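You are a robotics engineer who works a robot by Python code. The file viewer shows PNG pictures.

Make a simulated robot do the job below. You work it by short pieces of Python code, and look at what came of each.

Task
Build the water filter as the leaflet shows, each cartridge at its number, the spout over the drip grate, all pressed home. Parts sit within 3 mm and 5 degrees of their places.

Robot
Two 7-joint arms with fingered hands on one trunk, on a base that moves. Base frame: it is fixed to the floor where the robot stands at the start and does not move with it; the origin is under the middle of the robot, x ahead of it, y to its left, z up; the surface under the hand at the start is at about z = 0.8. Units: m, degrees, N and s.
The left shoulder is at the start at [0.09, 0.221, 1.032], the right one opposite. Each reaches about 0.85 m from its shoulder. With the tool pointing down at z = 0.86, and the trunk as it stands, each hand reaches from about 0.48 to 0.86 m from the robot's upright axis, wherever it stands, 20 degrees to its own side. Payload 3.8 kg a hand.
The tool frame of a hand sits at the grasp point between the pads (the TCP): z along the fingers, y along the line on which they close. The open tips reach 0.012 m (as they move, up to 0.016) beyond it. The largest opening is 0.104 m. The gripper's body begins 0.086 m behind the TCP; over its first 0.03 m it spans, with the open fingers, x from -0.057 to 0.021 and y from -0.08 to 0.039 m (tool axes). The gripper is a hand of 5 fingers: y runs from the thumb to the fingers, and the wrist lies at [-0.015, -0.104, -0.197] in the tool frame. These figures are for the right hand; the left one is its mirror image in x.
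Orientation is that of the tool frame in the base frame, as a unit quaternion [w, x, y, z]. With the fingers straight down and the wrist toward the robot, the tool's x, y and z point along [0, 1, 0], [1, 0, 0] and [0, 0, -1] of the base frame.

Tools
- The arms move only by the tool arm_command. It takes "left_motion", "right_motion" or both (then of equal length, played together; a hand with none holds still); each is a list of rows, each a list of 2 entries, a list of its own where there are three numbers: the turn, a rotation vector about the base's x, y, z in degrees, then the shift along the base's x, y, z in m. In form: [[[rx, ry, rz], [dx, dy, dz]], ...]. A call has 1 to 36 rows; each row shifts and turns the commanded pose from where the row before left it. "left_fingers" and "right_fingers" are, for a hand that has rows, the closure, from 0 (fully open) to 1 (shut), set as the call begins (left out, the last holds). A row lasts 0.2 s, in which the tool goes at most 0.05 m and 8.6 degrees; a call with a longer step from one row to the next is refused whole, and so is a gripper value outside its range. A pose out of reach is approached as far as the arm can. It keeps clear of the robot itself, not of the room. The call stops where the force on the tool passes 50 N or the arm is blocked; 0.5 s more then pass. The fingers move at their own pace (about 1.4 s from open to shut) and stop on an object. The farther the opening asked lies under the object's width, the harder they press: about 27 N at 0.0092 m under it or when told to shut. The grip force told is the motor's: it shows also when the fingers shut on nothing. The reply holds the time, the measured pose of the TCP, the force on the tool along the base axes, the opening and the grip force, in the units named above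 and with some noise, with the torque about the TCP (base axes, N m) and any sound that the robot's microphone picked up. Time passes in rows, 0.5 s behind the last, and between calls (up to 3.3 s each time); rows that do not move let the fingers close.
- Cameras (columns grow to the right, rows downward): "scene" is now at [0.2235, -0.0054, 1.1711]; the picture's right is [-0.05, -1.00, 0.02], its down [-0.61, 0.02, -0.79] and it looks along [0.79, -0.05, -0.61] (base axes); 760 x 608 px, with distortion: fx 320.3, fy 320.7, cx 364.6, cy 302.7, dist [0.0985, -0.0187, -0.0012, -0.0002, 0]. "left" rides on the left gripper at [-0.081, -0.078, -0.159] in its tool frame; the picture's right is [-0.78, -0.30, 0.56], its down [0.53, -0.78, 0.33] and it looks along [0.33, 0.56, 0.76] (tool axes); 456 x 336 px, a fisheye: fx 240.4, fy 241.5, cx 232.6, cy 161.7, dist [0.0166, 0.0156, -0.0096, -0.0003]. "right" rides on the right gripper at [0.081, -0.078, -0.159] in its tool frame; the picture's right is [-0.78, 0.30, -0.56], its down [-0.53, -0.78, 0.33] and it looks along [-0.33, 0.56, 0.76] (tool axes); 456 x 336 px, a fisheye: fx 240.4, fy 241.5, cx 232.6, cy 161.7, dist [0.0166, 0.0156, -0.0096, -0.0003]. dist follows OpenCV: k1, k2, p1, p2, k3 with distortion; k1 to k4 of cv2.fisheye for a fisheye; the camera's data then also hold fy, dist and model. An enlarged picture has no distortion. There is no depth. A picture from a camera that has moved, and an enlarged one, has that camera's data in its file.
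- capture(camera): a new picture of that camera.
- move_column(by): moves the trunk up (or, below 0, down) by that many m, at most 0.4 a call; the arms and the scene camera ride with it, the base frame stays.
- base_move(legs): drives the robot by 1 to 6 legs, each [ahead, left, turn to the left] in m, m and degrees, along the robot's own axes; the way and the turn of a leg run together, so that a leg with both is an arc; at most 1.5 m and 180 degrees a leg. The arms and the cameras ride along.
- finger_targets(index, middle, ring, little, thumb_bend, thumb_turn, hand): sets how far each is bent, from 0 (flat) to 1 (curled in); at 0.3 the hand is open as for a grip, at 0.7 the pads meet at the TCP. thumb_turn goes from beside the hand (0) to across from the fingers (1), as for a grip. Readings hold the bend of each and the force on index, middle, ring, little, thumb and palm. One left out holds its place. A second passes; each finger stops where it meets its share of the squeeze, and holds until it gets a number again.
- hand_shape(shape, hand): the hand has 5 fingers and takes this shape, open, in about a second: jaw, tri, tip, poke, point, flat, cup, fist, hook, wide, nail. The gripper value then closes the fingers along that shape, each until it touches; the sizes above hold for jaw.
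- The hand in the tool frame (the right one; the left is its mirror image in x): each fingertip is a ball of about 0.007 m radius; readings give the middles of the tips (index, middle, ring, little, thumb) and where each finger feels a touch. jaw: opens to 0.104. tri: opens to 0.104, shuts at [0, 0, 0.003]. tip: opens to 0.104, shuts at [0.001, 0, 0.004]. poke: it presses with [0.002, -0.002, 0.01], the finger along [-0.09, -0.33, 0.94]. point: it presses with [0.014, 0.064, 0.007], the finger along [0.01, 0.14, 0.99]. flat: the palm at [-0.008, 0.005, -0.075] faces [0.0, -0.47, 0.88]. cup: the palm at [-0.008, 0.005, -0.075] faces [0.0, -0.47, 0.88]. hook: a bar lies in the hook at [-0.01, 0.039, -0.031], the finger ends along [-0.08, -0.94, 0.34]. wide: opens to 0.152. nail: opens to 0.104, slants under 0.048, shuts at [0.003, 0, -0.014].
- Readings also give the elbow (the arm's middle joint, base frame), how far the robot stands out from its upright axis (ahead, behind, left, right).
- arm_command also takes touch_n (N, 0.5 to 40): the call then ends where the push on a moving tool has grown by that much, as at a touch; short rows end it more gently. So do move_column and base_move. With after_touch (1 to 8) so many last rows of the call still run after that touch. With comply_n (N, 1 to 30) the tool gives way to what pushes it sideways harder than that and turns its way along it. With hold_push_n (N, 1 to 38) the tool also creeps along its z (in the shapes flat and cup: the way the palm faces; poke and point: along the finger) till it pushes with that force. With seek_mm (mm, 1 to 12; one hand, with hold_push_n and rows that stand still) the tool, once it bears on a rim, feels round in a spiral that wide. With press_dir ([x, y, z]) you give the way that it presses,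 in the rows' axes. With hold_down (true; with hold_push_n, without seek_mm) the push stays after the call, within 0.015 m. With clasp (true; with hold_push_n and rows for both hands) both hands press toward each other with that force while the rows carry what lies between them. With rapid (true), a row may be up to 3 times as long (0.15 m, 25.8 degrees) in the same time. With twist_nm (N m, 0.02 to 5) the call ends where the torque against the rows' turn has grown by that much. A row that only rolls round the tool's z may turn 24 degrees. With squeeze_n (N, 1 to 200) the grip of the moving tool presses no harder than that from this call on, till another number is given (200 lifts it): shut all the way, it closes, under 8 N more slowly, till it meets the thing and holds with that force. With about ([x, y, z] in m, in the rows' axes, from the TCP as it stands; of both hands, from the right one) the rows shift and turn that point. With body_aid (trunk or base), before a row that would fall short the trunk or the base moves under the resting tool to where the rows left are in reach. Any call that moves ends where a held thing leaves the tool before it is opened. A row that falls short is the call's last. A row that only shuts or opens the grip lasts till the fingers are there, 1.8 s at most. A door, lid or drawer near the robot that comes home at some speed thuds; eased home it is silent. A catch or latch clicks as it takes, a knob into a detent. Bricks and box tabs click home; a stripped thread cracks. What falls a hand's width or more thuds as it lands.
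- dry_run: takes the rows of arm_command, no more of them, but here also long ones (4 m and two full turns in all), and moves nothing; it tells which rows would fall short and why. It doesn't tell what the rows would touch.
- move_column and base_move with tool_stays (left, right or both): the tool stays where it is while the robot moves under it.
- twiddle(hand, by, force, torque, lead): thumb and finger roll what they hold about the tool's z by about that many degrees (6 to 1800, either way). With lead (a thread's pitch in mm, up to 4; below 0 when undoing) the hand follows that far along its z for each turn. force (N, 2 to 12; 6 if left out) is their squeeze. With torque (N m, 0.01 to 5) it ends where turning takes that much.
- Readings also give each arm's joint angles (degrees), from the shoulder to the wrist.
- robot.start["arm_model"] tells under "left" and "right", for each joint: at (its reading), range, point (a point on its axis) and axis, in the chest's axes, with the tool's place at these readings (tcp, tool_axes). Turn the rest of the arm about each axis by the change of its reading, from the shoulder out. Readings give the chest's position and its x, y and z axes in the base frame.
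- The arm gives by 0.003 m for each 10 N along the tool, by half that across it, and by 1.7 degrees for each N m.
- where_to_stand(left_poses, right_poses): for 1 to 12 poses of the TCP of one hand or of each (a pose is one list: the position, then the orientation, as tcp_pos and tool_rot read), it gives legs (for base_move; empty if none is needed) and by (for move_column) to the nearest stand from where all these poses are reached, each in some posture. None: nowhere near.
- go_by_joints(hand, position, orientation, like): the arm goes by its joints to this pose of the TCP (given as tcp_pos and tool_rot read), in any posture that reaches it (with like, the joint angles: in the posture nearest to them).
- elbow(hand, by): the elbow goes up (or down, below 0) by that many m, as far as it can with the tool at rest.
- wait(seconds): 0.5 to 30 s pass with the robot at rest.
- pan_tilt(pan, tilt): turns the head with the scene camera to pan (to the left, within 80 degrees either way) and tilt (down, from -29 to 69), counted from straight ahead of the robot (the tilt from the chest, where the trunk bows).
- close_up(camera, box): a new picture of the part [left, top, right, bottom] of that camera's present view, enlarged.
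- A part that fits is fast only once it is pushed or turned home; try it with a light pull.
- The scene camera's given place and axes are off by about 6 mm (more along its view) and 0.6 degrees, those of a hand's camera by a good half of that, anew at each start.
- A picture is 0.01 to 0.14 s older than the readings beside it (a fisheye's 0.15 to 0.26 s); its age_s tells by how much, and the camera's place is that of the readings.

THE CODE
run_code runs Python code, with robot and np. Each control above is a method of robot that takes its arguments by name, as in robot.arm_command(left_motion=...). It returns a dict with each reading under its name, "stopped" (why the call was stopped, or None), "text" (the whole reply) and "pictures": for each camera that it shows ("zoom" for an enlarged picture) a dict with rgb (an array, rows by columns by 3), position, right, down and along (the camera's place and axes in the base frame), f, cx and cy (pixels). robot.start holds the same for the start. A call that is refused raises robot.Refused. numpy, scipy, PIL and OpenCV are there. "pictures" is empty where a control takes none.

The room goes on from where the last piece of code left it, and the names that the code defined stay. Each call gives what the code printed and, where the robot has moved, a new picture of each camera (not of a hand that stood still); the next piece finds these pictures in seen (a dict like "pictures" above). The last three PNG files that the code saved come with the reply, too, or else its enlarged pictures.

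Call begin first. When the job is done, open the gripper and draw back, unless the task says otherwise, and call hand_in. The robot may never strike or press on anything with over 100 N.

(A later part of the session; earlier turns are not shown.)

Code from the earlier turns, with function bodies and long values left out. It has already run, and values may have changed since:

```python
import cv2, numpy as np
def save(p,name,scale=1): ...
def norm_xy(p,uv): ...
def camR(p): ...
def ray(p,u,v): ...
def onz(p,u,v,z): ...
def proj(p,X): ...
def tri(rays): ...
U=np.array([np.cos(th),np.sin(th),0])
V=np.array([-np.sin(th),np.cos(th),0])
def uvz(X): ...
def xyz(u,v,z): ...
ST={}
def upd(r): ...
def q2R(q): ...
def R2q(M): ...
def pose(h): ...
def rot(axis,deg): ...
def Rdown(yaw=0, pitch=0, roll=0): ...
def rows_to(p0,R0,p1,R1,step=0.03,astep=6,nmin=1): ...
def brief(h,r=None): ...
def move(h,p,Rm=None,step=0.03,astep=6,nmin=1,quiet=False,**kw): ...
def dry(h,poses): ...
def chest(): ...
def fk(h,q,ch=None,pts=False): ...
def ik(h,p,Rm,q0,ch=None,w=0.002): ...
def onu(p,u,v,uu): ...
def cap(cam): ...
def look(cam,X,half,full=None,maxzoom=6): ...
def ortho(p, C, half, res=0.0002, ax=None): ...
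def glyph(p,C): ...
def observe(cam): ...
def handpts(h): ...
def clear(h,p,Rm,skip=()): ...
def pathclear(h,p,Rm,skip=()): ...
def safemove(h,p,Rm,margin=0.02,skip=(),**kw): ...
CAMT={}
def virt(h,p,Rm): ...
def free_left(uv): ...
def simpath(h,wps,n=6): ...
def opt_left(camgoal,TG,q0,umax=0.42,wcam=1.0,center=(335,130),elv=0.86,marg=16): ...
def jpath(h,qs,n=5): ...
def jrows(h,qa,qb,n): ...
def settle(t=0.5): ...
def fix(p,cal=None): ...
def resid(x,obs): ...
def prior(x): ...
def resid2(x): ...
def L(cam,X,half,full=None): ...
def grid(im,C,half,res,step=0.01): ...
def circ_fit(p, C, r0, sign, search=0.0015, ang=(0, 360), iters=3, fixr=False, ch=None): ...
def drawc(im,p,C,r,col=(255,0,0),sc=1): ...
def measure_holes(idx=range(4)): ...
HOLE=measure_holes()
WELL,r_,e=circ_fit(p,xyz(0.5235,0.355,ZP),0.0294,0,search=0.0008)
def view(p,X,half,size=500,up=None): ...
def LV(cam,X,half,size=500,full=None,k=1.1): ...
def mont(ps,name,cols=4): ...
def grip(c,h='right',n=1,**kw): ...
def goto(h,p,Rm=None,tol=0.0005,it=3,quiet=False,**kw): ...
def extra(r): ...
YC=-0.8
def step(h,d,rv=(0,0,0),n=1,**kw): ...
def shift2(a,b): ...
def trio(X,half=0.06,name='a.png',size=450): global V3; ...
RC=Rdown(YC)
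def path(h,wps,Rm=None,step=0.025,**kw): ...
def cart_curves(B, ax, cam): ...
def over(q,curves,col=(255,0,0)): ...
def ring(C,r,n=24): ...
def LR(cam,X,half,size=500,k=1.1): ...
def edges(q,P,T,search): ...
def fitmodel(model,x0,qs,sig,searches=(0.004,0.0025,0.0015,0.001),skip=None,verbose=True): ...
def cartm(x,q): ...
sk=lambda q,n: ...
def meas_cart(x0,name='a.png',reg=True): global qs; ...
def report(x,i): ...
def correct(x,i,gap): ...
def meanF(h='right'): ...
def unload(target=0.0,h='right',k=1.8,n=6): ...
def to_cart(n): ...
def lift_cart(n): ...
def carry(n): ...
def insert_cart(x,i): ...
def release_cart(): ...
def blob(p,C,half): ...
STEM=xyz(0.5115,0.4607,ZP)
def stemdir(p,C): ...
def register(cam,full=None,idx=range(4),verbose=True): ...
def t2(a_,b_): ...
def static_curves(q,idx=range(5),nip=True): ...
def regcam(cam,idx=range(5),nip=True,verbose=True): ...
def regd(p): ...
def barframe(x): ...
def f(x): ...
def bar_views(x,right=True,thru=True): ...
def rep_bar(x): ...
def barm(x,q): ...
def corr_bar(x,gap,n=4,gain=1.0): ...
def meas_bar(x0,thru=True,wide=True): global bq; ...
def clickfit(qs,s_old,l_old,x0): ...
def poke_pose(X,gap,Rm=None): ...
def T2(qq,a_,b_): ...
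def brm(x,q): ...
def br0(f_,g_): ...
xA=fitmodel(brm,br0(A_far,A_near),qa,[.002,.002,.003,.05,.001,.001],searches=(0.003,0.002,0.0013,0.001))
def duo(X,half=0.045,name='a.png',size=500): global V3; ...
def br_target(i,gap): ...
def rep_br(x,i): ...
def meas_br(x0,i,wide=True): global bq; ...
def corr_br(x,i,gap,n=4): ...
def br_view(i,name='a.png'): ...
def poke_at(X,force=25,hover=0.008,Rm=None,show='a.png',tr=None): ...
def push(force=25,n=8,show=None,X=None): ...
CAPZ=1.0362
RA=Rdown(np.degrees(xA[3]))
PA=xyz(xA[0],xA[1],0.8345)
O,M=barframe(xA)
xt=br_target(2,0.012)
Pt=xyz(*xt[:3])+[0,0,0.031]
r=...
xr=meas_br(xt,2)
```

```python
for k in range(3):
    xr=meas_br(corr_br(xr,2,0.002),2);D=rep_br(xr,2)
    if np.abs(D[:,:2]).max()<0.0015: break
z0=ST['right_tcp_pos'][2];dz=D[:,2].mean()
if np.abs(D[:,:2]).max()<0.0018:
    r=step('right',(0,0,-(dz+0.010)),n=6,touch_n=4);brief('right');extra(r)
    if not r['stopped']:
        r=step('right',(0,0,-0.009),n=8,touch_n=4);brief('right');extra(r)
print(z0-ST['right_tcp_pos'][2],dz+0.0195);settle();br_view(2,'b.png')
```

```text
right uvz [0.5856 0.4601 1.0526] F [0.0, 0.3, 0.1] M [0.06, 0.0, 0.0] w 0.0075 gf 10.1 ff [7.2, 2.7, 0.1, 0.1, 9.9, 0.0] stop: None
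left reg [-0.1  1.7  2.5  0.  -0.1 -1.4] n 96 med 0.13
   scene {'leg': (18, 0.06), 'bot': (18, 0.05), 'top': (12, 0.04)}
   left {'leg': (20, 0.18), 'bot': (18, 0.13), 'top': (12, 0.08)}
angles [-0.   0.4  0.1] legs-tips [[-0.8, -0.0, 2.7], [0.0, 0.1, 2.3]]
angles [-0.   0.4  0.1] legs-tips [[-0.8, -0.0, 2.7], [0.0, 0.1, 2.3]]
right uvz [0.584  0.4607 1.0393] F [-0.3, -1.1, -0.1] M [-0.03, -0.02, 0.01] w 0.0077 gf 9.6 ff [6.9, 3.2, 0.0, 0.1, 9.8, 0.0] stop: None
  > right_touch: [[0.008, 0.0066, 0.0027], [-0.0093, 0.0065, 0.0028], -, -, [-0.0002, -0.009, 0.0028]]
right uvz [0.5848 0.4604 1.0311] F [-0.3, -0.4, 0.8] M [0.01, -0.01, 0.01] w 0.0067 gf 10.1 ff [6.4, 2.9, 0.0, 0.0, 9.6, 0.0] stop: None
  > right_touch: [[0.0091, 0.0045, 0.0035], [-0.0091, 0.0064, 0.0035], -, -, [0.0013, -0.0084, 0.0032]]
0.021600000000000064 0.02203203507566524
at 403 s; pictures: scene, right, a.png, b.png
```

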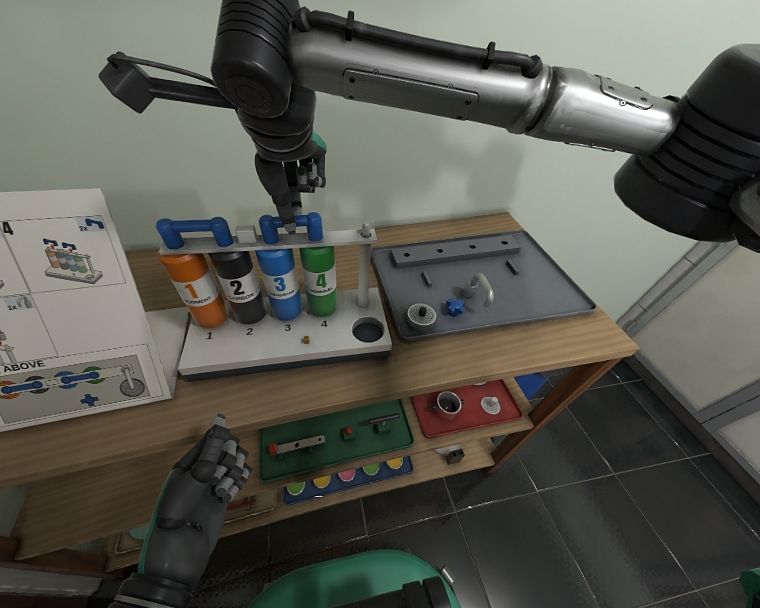

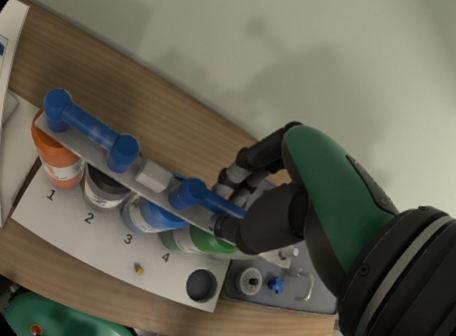

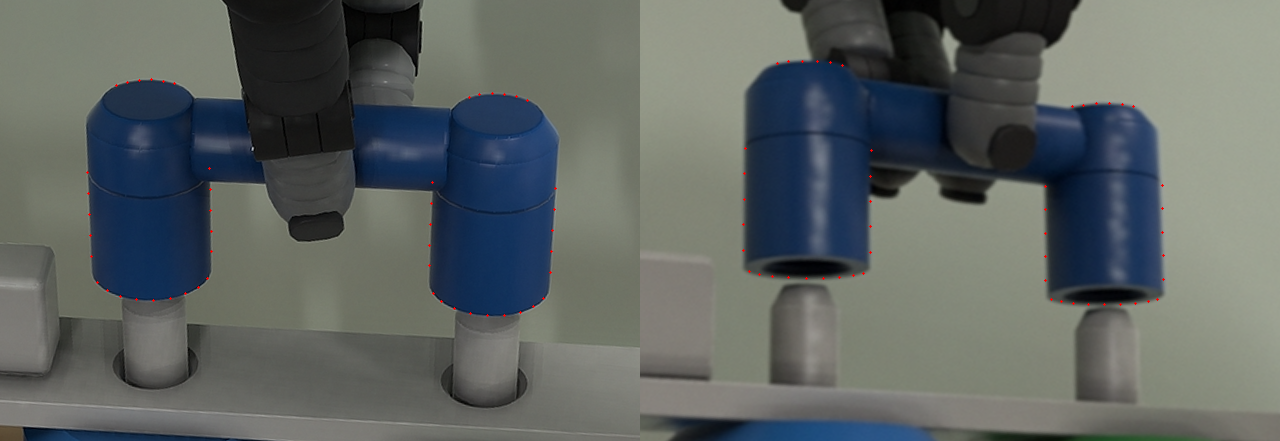

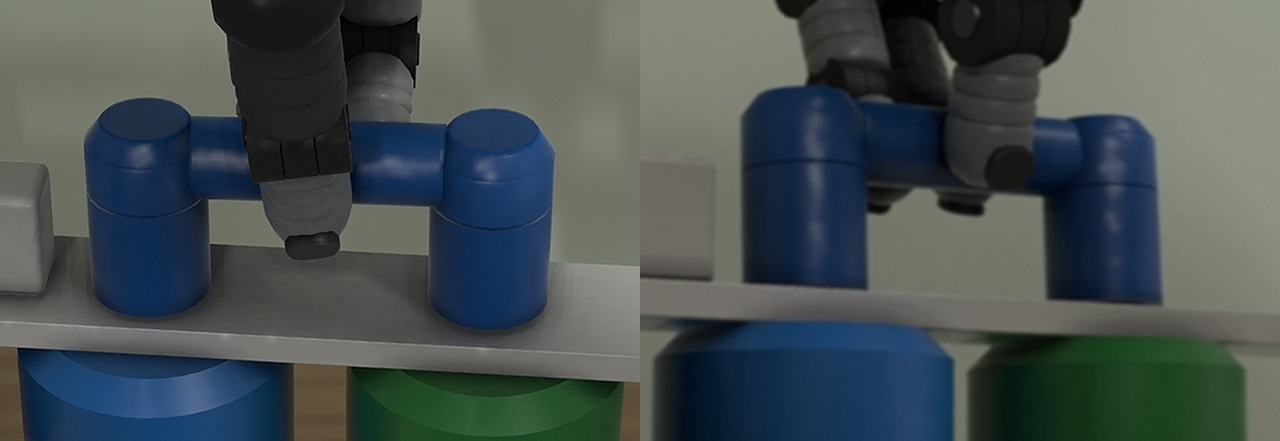

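```python
r=grip(0.70,n=2);brief('right');extra(r)
r=step('right',(0,0,0.03),n=6,touch_n=3);brief('right');extra(r)
r=step('right',(0,0,0.03),n=2)
br_view(2,'c.png')
r=upd(robot.hand_shape(shape='poke',hand='right'))
for i in (2,3):
    X=np.r_[HOLE[i][:2],CAPZ]+xyz(0.001,-0.001,0);poke_at(X,tr=1.075)
    r=push(20);trio(X-[0,0,0.008],0.04,'ab'[i-2]+'.png')
    r=step('right',(0,0,0.025),n=5);brief('right');extra(r)
```

```text
right uvz [0.585  0.4605 1.0311] F [0.1, -0.6, -0.7] M [0.04, 0.03, 0.01] w 0.0327 gf 0.0 ff [0.0, 0.1, 0.1, 0.0, 0.0, 0.0] stop: None
  > left_mean force: [0.08, -0.15, 0.09]
  > right_mean force: [-0.19, -0.22, 0.08]
right uvz [0.5842 0.4601 1.0606] F [0.1, 0.2, 0.4] M [0.01, 0.02, -0.04] w 0.0327 gf 0.1 ff [0.0, 0.0, 0.1, 0.0, 0.0, 0.1] stop: None
right uvz [0.5829 0.4875 1.054 ] F [-0.3, -0.7, -0.1] M [-0.03, -0.02, 0.01] w 0.0001 gf 0.1 ff [0.1, 0.0, 0.0, 0.0, 0.0, 0.0] stop: None
[104.0, 20.8, -87.9, 106.3, 46.0, -89.4, 85.9]
right uvz [0.5834 0.4876 1.054 ] F [-0.5, 0.4, 0.2] M [-0.02, 0.01, -0.03] w 0.0001 gf 0.0 ff [0.0, 0.1, 0.0, 0.0, 0.0, 0.1] stop: None
   err [ 0.3 -0.2  0. ] [0.24 0.16 0.07] J [103.8, 21.0, -87.8, 106.5, 45.8, -89.1, 86.2]
right uvz [0.5816 0.488  1.0448] F [0.1, -0.6, 18.9] M [0.03, -0.18, -0.02] w 0.0001 gf 0.0 ff [18.8, 0.1, 0.0, 0.1, 0.0, 0.1] stop: None
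  > left_mean force: [-0.16, -0.06, 0.06]
  > right_mean force: [-0.59, -0.73, 16.52]
  > right_touch: [[0.0049, 0.0047, 0.0107], -, -, -, -]
sank 9.999999999998899e-05
right uvz [0.5828 0.486  1.0578] F [0.9, -0.2, 0.0] M [-0.02, 0.01, 0.0] w 0.0001 gf 0.0 ff [0.0, 0.0, 0.1, 0.1, 0.1, 0.0] stop: None
right uvz [0.5825 0.4278 1.0546] F [0.1, 0.4, -0.5] M [0.01, 0.0, -0.02] w 0.0001 gf 0.0 ff [0.0, 0.0, 0.0, 0.1, 0.1, 0.0] stop: None
[101.5, 32.5, -85.9, 114.4, 45.1, -87.7, 82.5]
right uvz [0.582  0.4251 1.0539] F [0.3, 1.2, 0.3] M [-0.01, -0.01, 0.03] w 0.0001 gf 0.1 ff [0.0, 0.0, 0.0, 0.0, 0.1, 0.0] stop: None
   err [-0.3 -0.4 -0.1] [-0.13 -0.09  0.03] J [101.4, 33.0, -86.0, 115.0, 44.5, -87.6, 82.6]
right uvz [0.5815 0.4256 1.0452] F [1.6, -2.4, 21.2] M [0.0, -0.12, 0.02] w 0.0001 gf 0.1 ff [20.6, 0.0, 0.1, 0.0, 0.0, 0.1] stop: None
  > left_mean force: [0.03, 0.13, 0.04]
  > right_mean force: [0.1, -1.36, 16.63]
  > right_touch: [[0.0057, 0.003, 0.0093], -, -, -, -]
sank 0.001100000000000101
right uvz [0.5808 0.4261 1.0579] F [-0.5, -0.4, -1.1] M [0.0, -0.01, 0.02] w 0.0001 gf 0.1 ff [0.0, 0.0, 0.0, 0.1, 0.0, 0.0] stop: None
at 424 s; pictures: scene, right, c.png, a.png, b.png
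```

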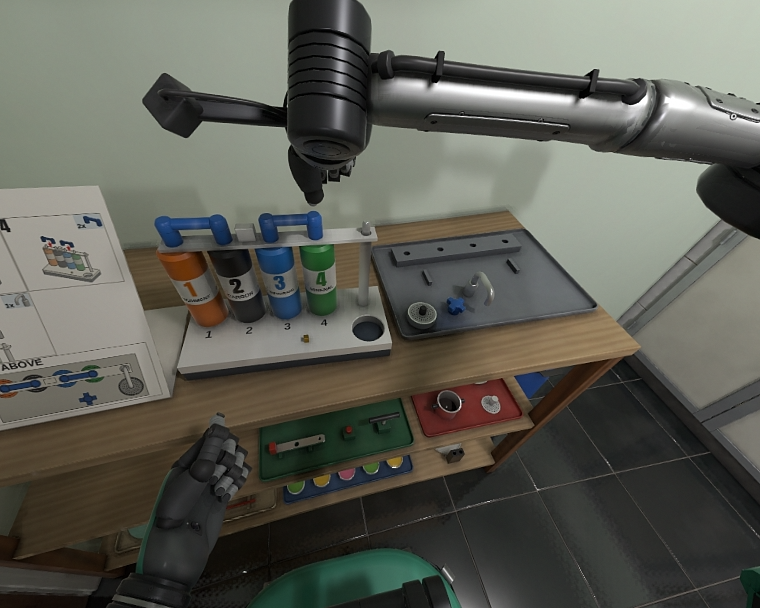

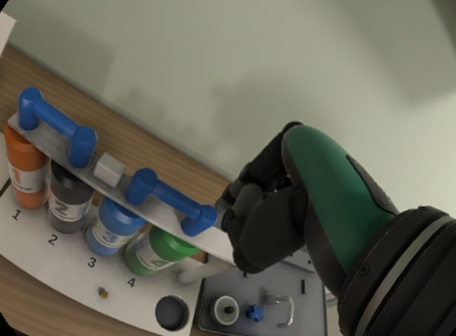

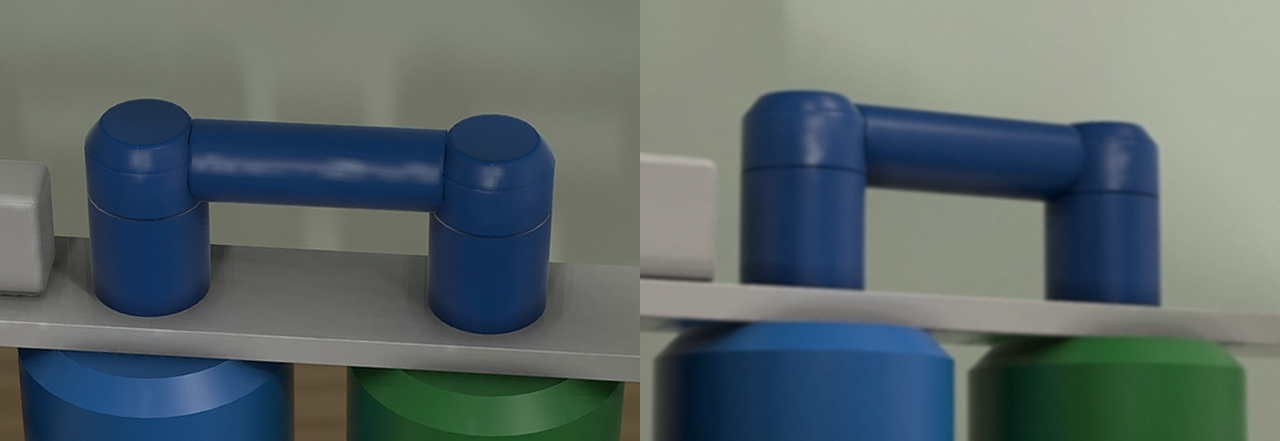

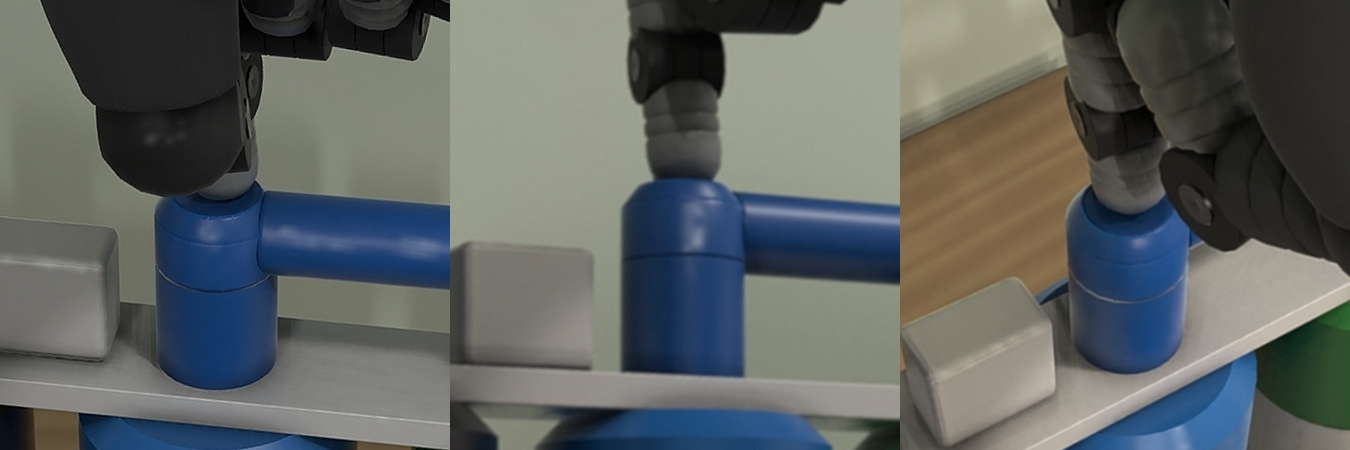

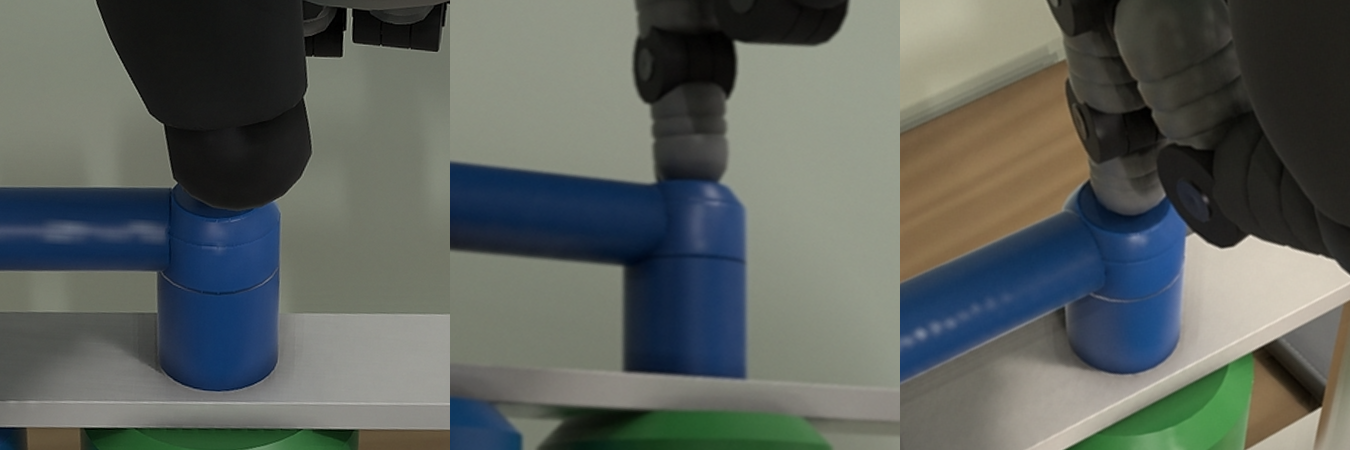

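```python
r=path('right',[np.r_[pose('right')[0][:2],1.09]])
r=upd(robot.hand_shape(shape='tri',hand='right'))
r=path('right',[(xyz(0.58,0.20,1.08),RC),(xyz(0.60,0.15,0.97),RC)],right_fingers=0.72);settle()
GR=xyz(0.56,0.243,0.825);KN=xyz(0.571,0.173,0.825)
fs=cap('scene');fr=cap('right')
qg=[LV('scene',GR,0.04,440,fs),LV('right',GR,0.04,440,fr),LR('left',GR,0.04,440)];qk=[LV('scene',KN,0.03,440,fs),LV('right',KN,0.03,440,fr),LR('left',KN,0.03,440)]
mont(qg+qk,'a.png',3)
```

```text
right uvz [0.5811 0.425  1.0905] F [0.1, -0.4, -0.6] M [0.0, 0.02, 0.05] w 0.0001 gf 0.1 ff [0.1, 0.1, 0.1, 0.1, 0.0, 0.0] stop: None
[103.1, 32.3, -81.6, 113.7, 47.9, -90.3, 79.5]
right uvz [0.5999 0.1509 0.9705] F [0.2, 0.0, 1.0] M [-0.03, -0.01, -0.01] w 0.0289 gf 0.0 ff [0.0, 0.1, 0.1, 0.1, 0.0, 0.1] stop: None
[87.2, 71.2, -79.4, 109.5, 62.6, -64.7, 44.5]
at 430 s; pictures: scene, right, a.png
```

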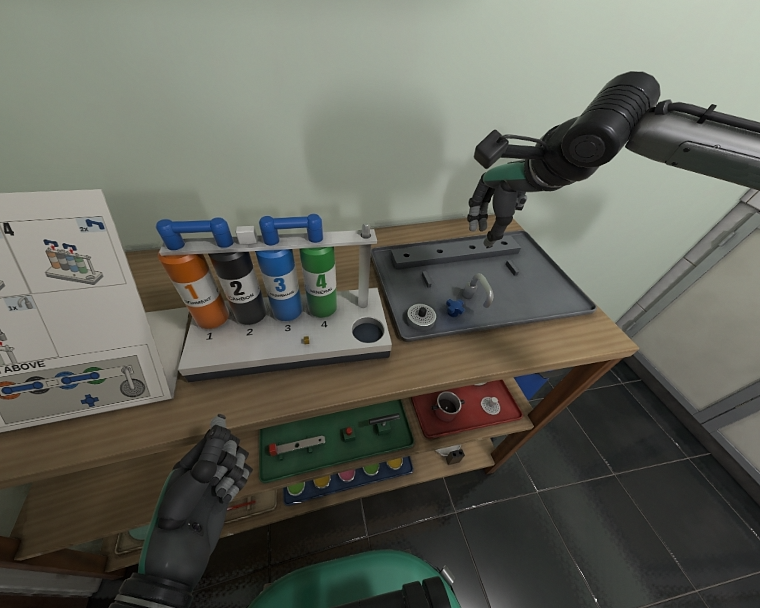

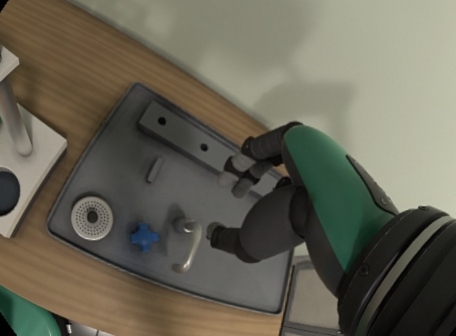

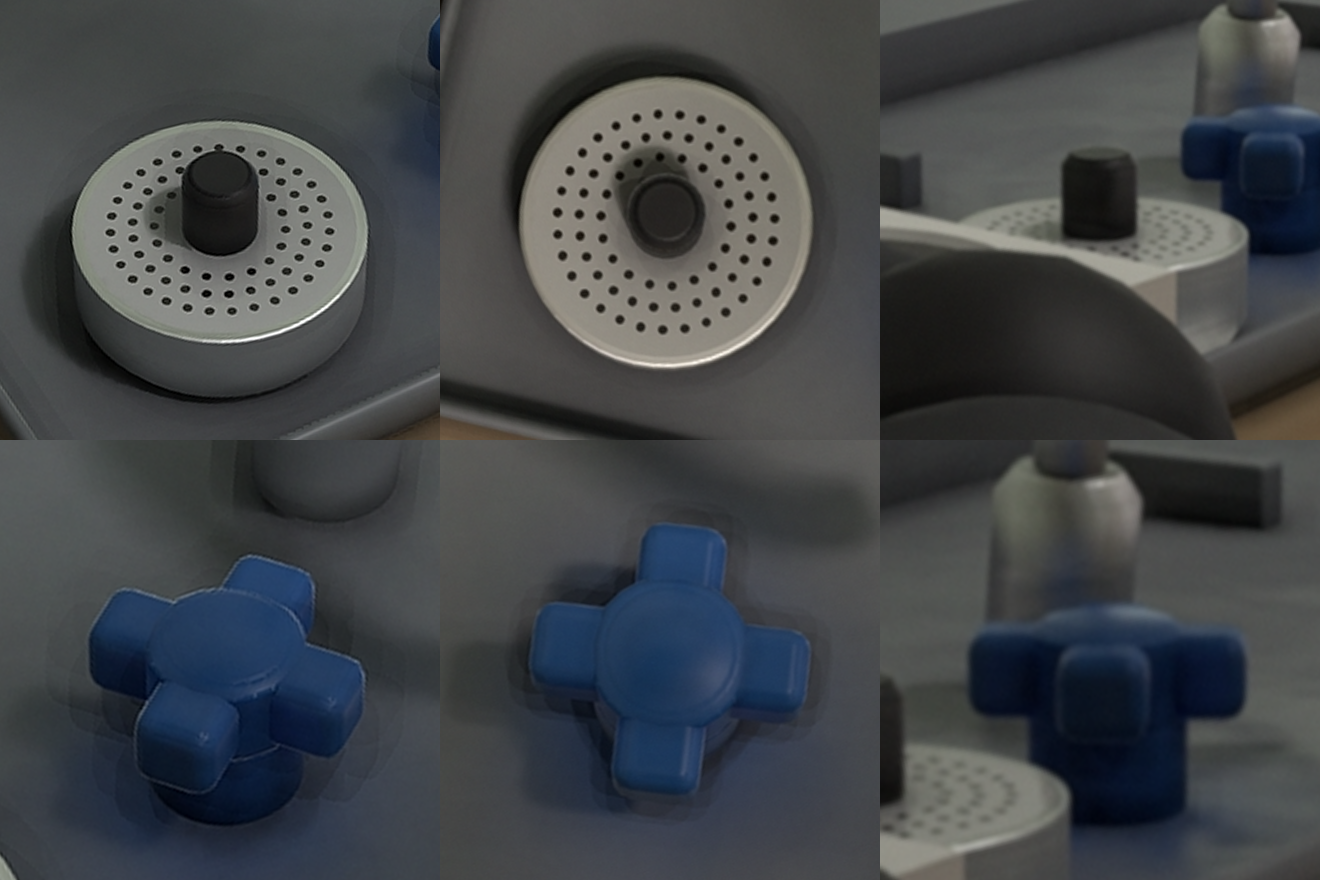

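```python
GT=T2(qg,(220,230),(226,222));GK=T2(qg,(220,176),(226,212))
print('bottom front',uvz(onz(qg[0],220,397,0.804)))
C,r_,e=circ_fit(qg[0],GT,0.0268,-1,ang=(-100,60));print(uvz(C),r_,e)
KT=T2(qk,(226,197),(229,213))
for a_,b_ in [((270,135),(245,100)),((122,170),(105,200))]: pass
p=L('scene',KN,0.03);pr_=L('right',KN,0.03);C=np.r_[KT[:2],0.829]
mont([grid(ortho(x_,C,0.025,0.0001)[0],C,0.025,0.0001,0.005) for x_ in (p,pr_)],'a.png')
RG=Rdown(YC,7)
dry('right',[(GT+[0,0,0.08],RG),(GT+[0,0,0.013],RG),(xyz(0.49,0.25,0.89),RG),(xyz(0.49,0.355,0.89),RG),(WELL+[0,0,0.012],RG),(STEM+[0,0,0.02],RG)])
```

```text
[0.5606 0.2422 0.8211] 0.39
[0.5605 0.2422 0.8357] 0.37
bottom front [0.5382 0.254  0.804 ]
[0.5613 0.2424 0.8211] 0.02699150266846387 0.0448404185930118
[0.5698 0.1726 0.8301] 0.12
every row is in reach
right fingertips at the last pose, as now bent (base frame): [[0.662, 0.256, 0.863], [0.655, 0.24, 0.863], [0.617, 0.237, 0.918], [0.611, 0.227, 0.925], [0.617, 0.264, 0.859]]
at 430 s; pictures: scene, a.png
```

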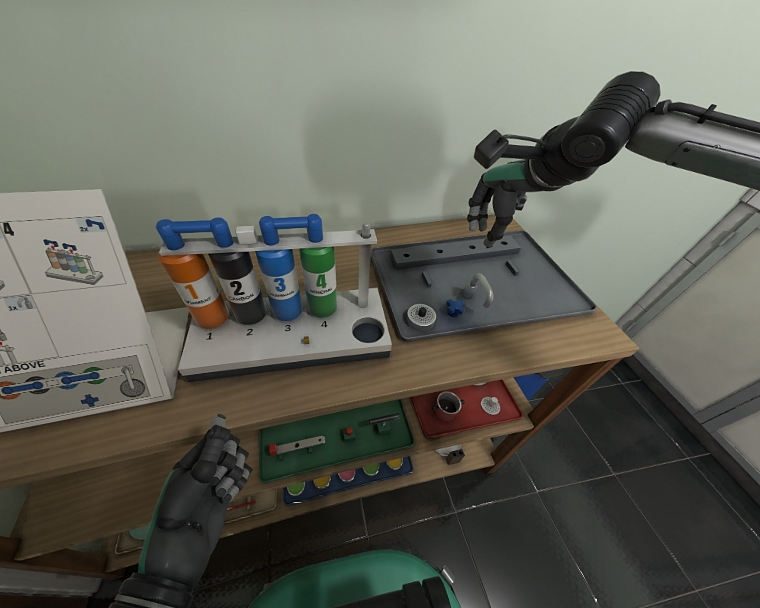

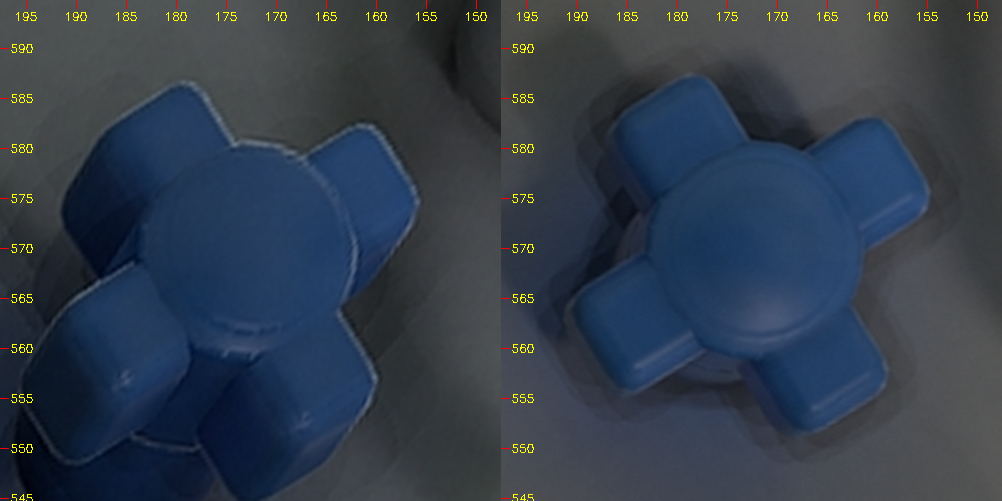

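```python
GC=xyz(0.561,0.2423,0.8215)
PG=np.r_[(GC-0.0026*U)[:2],0.835]
r=path('right',[PG+[0,0,0.11],PG+[0,0,0.05]],RG)
r=move('right',PG+[0,0,0.018],RG,step=0.006,touch_n=3);settle()
trio(GC+[0,0,0.018],0.04);
```

```text
right uvz [0.557  0.2405 0.8844] F [0.5, -0.4, -0.2] M [-0.05, 0.0, -0.01] w 0.0289 gf 0.1 ff [0.1, 0.1, 0.1, 0.0, 0.0, 0.1] stop: None
[78.7, 66.7, -88.3, 123.7, 33.6, -63.0, 72.6]
right uvz [0.5589 0.2423 0.8528] F [0.1, -0.9, -0.4] M [-0.01, 0.0, 0.0] w 0.0289 gf 0.0 ff [0.1, 0.0, 0.0, 0.0, 0.0, 0.0] stop: None
   err [ 0.4797 -0.1823 -0.2   ] [-0.1731  0.1056  0.0876] J [77.0, 64.8, -91.8, 121.0, 28.7, -60.3, 76.0]
at 434 s; pictures: scene, right, a.png
```

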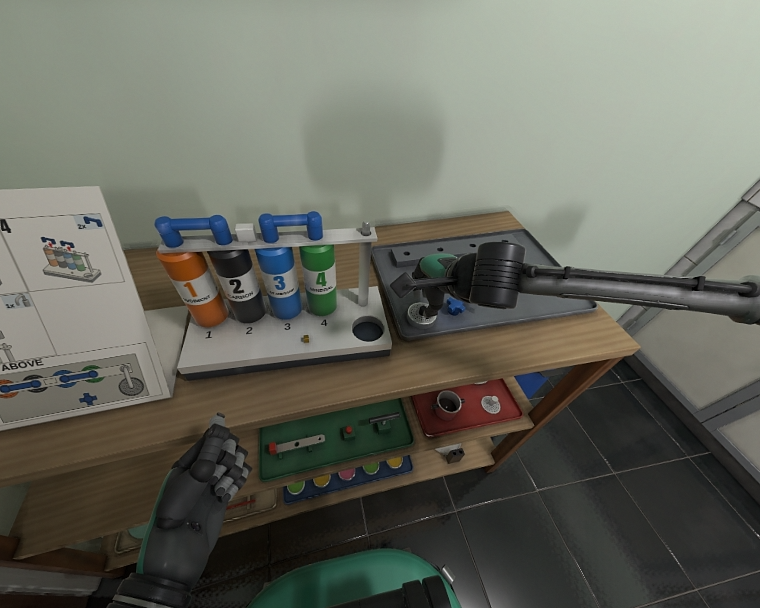

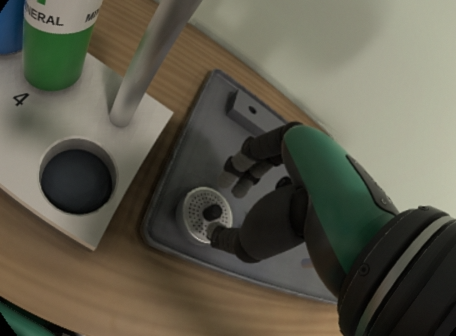

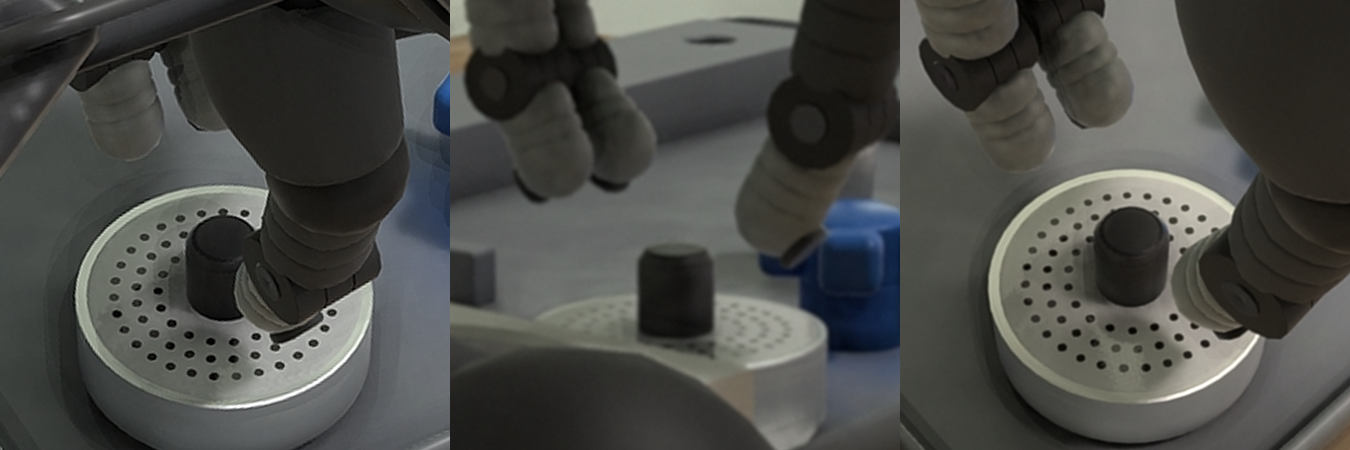

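```python
def t3(a_,b_,c_):
    X,e=tri([ray(q,*p) for q,p in zip(V3,(a_,b_,c_)) if p]);return uvz(X)
s0=t3((224,240),(226,252),(231,232));print(s0)
for n,a_,b_,c_ in [('index',(127,124),(103,160),(120,133)),('middle',(215,95),(170,148),(197,90)),('thumb',(275,293),(325,214),(310,290))]:
    print(n,((t3(a_,b_,c_)-s0)*1000).round(1))
```

```text
[0.5619 0.2409 0.8343]
index [20.6  8.8 15.4]
middle [19.9 -8.5 15.2]
thumb [-23.7   2.6  10.7]
at 434 s; pictures: none, as the robot has not moved
```

```python
r=step('right',xyz(0,-0.0005,-0.008),n=3,right_fingers=0.79);brief('right')
r=step('right',(0,0,-0.0105),n=7,touch_n=2);brief('right');extra(r)
trio(GC+[0,0,0.012],0.04,'b.png');
r=grip(1.0,squeeze_n=4);brief('right')
r=grip(1.0,squeeze_n=9,n=3);brief('right');extra(r)
trio(GC+[0,0,0.012],0.04);
```

```text
right uvz [0.5576 0.2434 0.8453] F [0.7, -0.3, -0.8] M [0.01, -0.01, 0.01] w 0.023 gf 0.0 ff [0.1, 0.0, 0.1, 0.0, 0.0, 0.0] stop: None
right uvz [0.558  0.2431 0.8361] F [-0.2, 0.0, 0.9] M [0.0, 0.0, -0.02] w 0.023 gf 0.0 ff [0.0, 0.0, 0.0, 0.1, 0.7, 0.0] stop: stopped in row 7 (right hand): the force on the tool changed by as much as was asked; the commanded pose now lies on the row's line, as far along as the tool got
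  > right_touch: [-, -, -, -, [0.0035, -0.0226, 0.0121]]
  > stopped in row 7 (right hand): the force on the tool changed by as much as was asked; the commanded pose now lies on the row's line, as far along as the tool got
right uvz [0.5581 0.2432 0.8357] F [0.4, -0.6, 0.8] M [0.0, 0.01, -0.01] w 0.0091 gf 1.0 ff [0.3, 0.1, 0.1, 0.0, 0.4, 0.0] stop: None
right uvz [0.5581 0.2431 0.8357] F [0.1, 0.2, -0.9] M [0.01, 0.01, -0.01] w 0.0065 gf 8.0 ff [1.6, 4.4, 0.0, 0.1, 4.5, 0.0] stop: None
  > left_mean force: [-0.03, 0.03, 0.16]
  > right_mean force: [0.27, 0.15, 0.04]
  > right_touch: [[0.0013, 0.0038, 0.0033], [-0.0074, 0.0079, 0.0046], -, -, [-0.0023, -0.0045, 0.0026]]
at 440 s; pictures: scene, right, b.png, a.png
```

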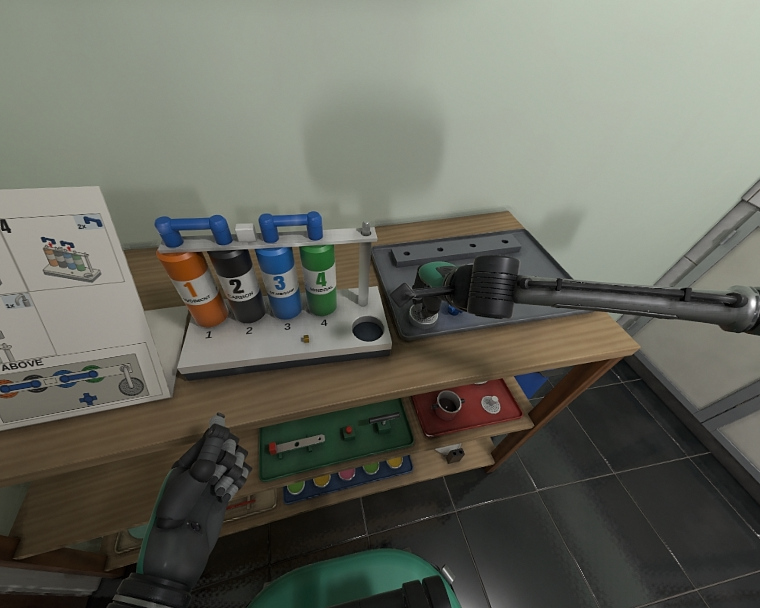

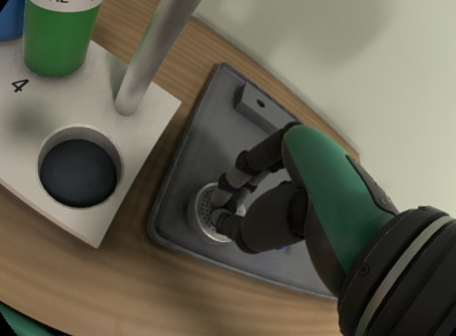

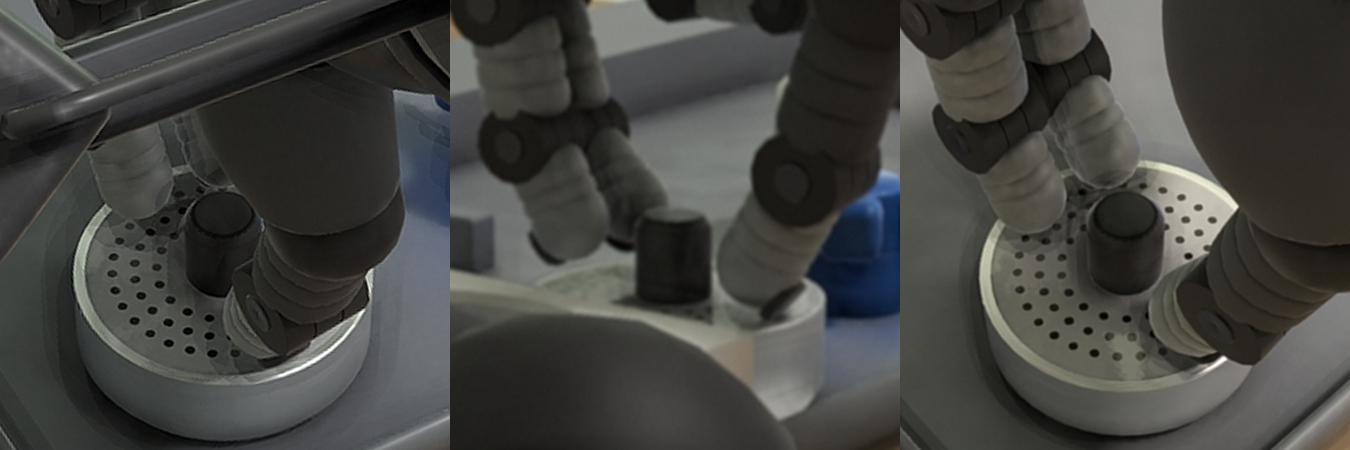

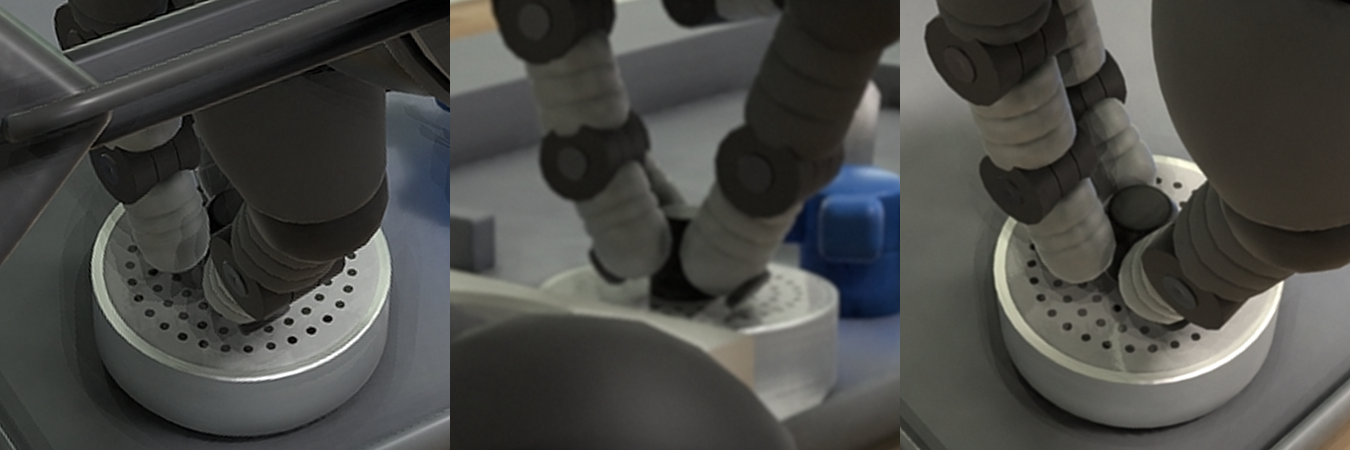

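```python
r=step('right',(0,0,0.015),n=5,touch_n=6);brief('right');extra(r)
f1=cap('right');r=settle(1.5);f2=cap('right');brief('right');extra(r)
trio(GC+[0,0,0.022],0.04);
```

```text
right uvz [0.559  0.2432 0.8506] F [0.4, 0.8, -0.6] M [0.0, 0.02, -0.04] w 0.0077 gf 8.6 ff [1.1, 7.0, 0.0, 0.1, 6.8, 0.0] stop: None
  > right_touch: [[0.002, 0.003, 0.0026], [-0.0067, 0.0073, 0.0034], -, -, [-0.0029, -0.0044, 0.0029]]
right uvz [0.559  0.2433 0.8505] F [-0.5, 0.4, -0.8] M [-0.02, 0.05, 0.0] w 0.0056 gf 9.0 ff [0.7, 7.3, 0.0, 0.1, 7.0, 0.0] stop: None
  > left_mean force: [-0.21, -0.04, 0.06]
  > right_mean force: [0.24, -0.17, -0.24]
  > right_touch: [[0.0017, 0.0027, 0.0035], [-0.0072, 0.0082, 0.0043], -, -, [-0.0023, -0.0049, 0.0039]]
at 443 s; pictures: scene, right, a.png
```

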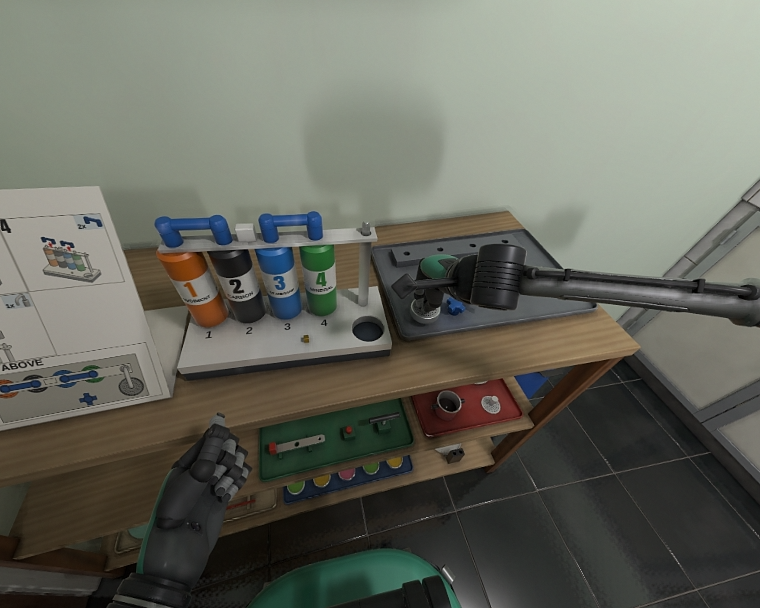

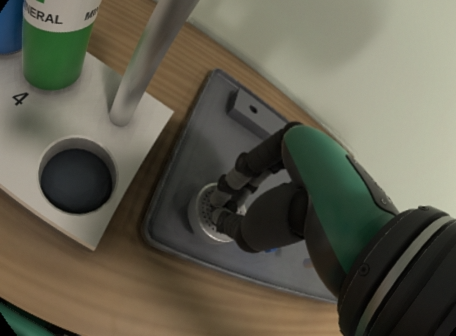

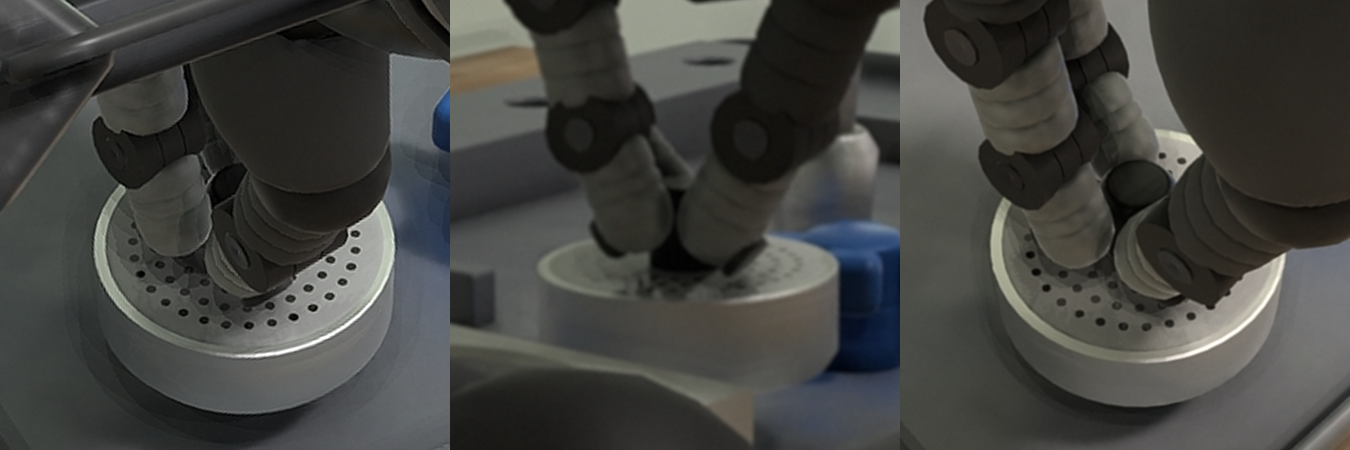

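```python
w=uvz(WELL)
r=path('right',[xyz(0.555,0.24,0.893),xyz(0.495,0.25,0.893),xyz(0.495,0.359,0.893),xyz(0.512,0.359,0.89)],RG,step=0.015)
pl,Rl=pose('left');cpos=pl+Rl@CAMT['left'][0]
Rn=rot(V,12)@Rl;pn=cpos-Rn@CAMT['left'][0]+xyz(0,0,-0.01)
print(uvz(pn),clear('left',pn,Rn))
r=safemove('left',pn,Rn,margin=0.0);settle()
regcam('left')
p_,R_=pose('right');trio(WELL+[0,0,0.03],0.07);
mont([LR('left',xyz(0.55,0.355,0.95),(0.09,0.13),500)],'b.png')
```

```text
right uvz [0.5118 0.3591 0.8906] F [0.0, 0.6, -0.8] M [-0.01, -0.01, 0.0] w 0.0062 gf 3.9 ff [0.3, 3.3, 0.0, 0.0, 3.3, 0.0] stop: None
  > right_touch: [-, [-0.0073, 0.0067, 0.0046], -, -, [-0.003, -0.006, 0.0027]]
[78.1, 48.1, -89.5, 128.6, 27.5, -82.7, 86.1]
[0.345  0.529  0.8728] (np.float64(0.01746574659658317), 'table')
left uvz [0.3454 0.5298 0.8731] F [0.0, 0.0, 0.3] M [0.0, 0.0, -0.03] w 0.0001 gf 0.0 ff [0.0, 0.0, 0.1, 0.1, 0.0, 0.0] stop: None
  > right_touch: [-, [-0.0066, 0.0075, 0.0039], -, -, [-0.0036, -0.0062, 0.0033]]
   err [0.7047 0.5841 0.2893] [-0.1583 -0.1003  0.1725] J [-55.5, 16.9, -13.8, 138.6, 140.3, 1.1, -10.7]
left reg [ 0.3 -3.6 -0.1 -1.9 -6.8  1.1] n 74 med 0.1
at 448 s; pictures: scene, right, left, a.png, b.png
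```

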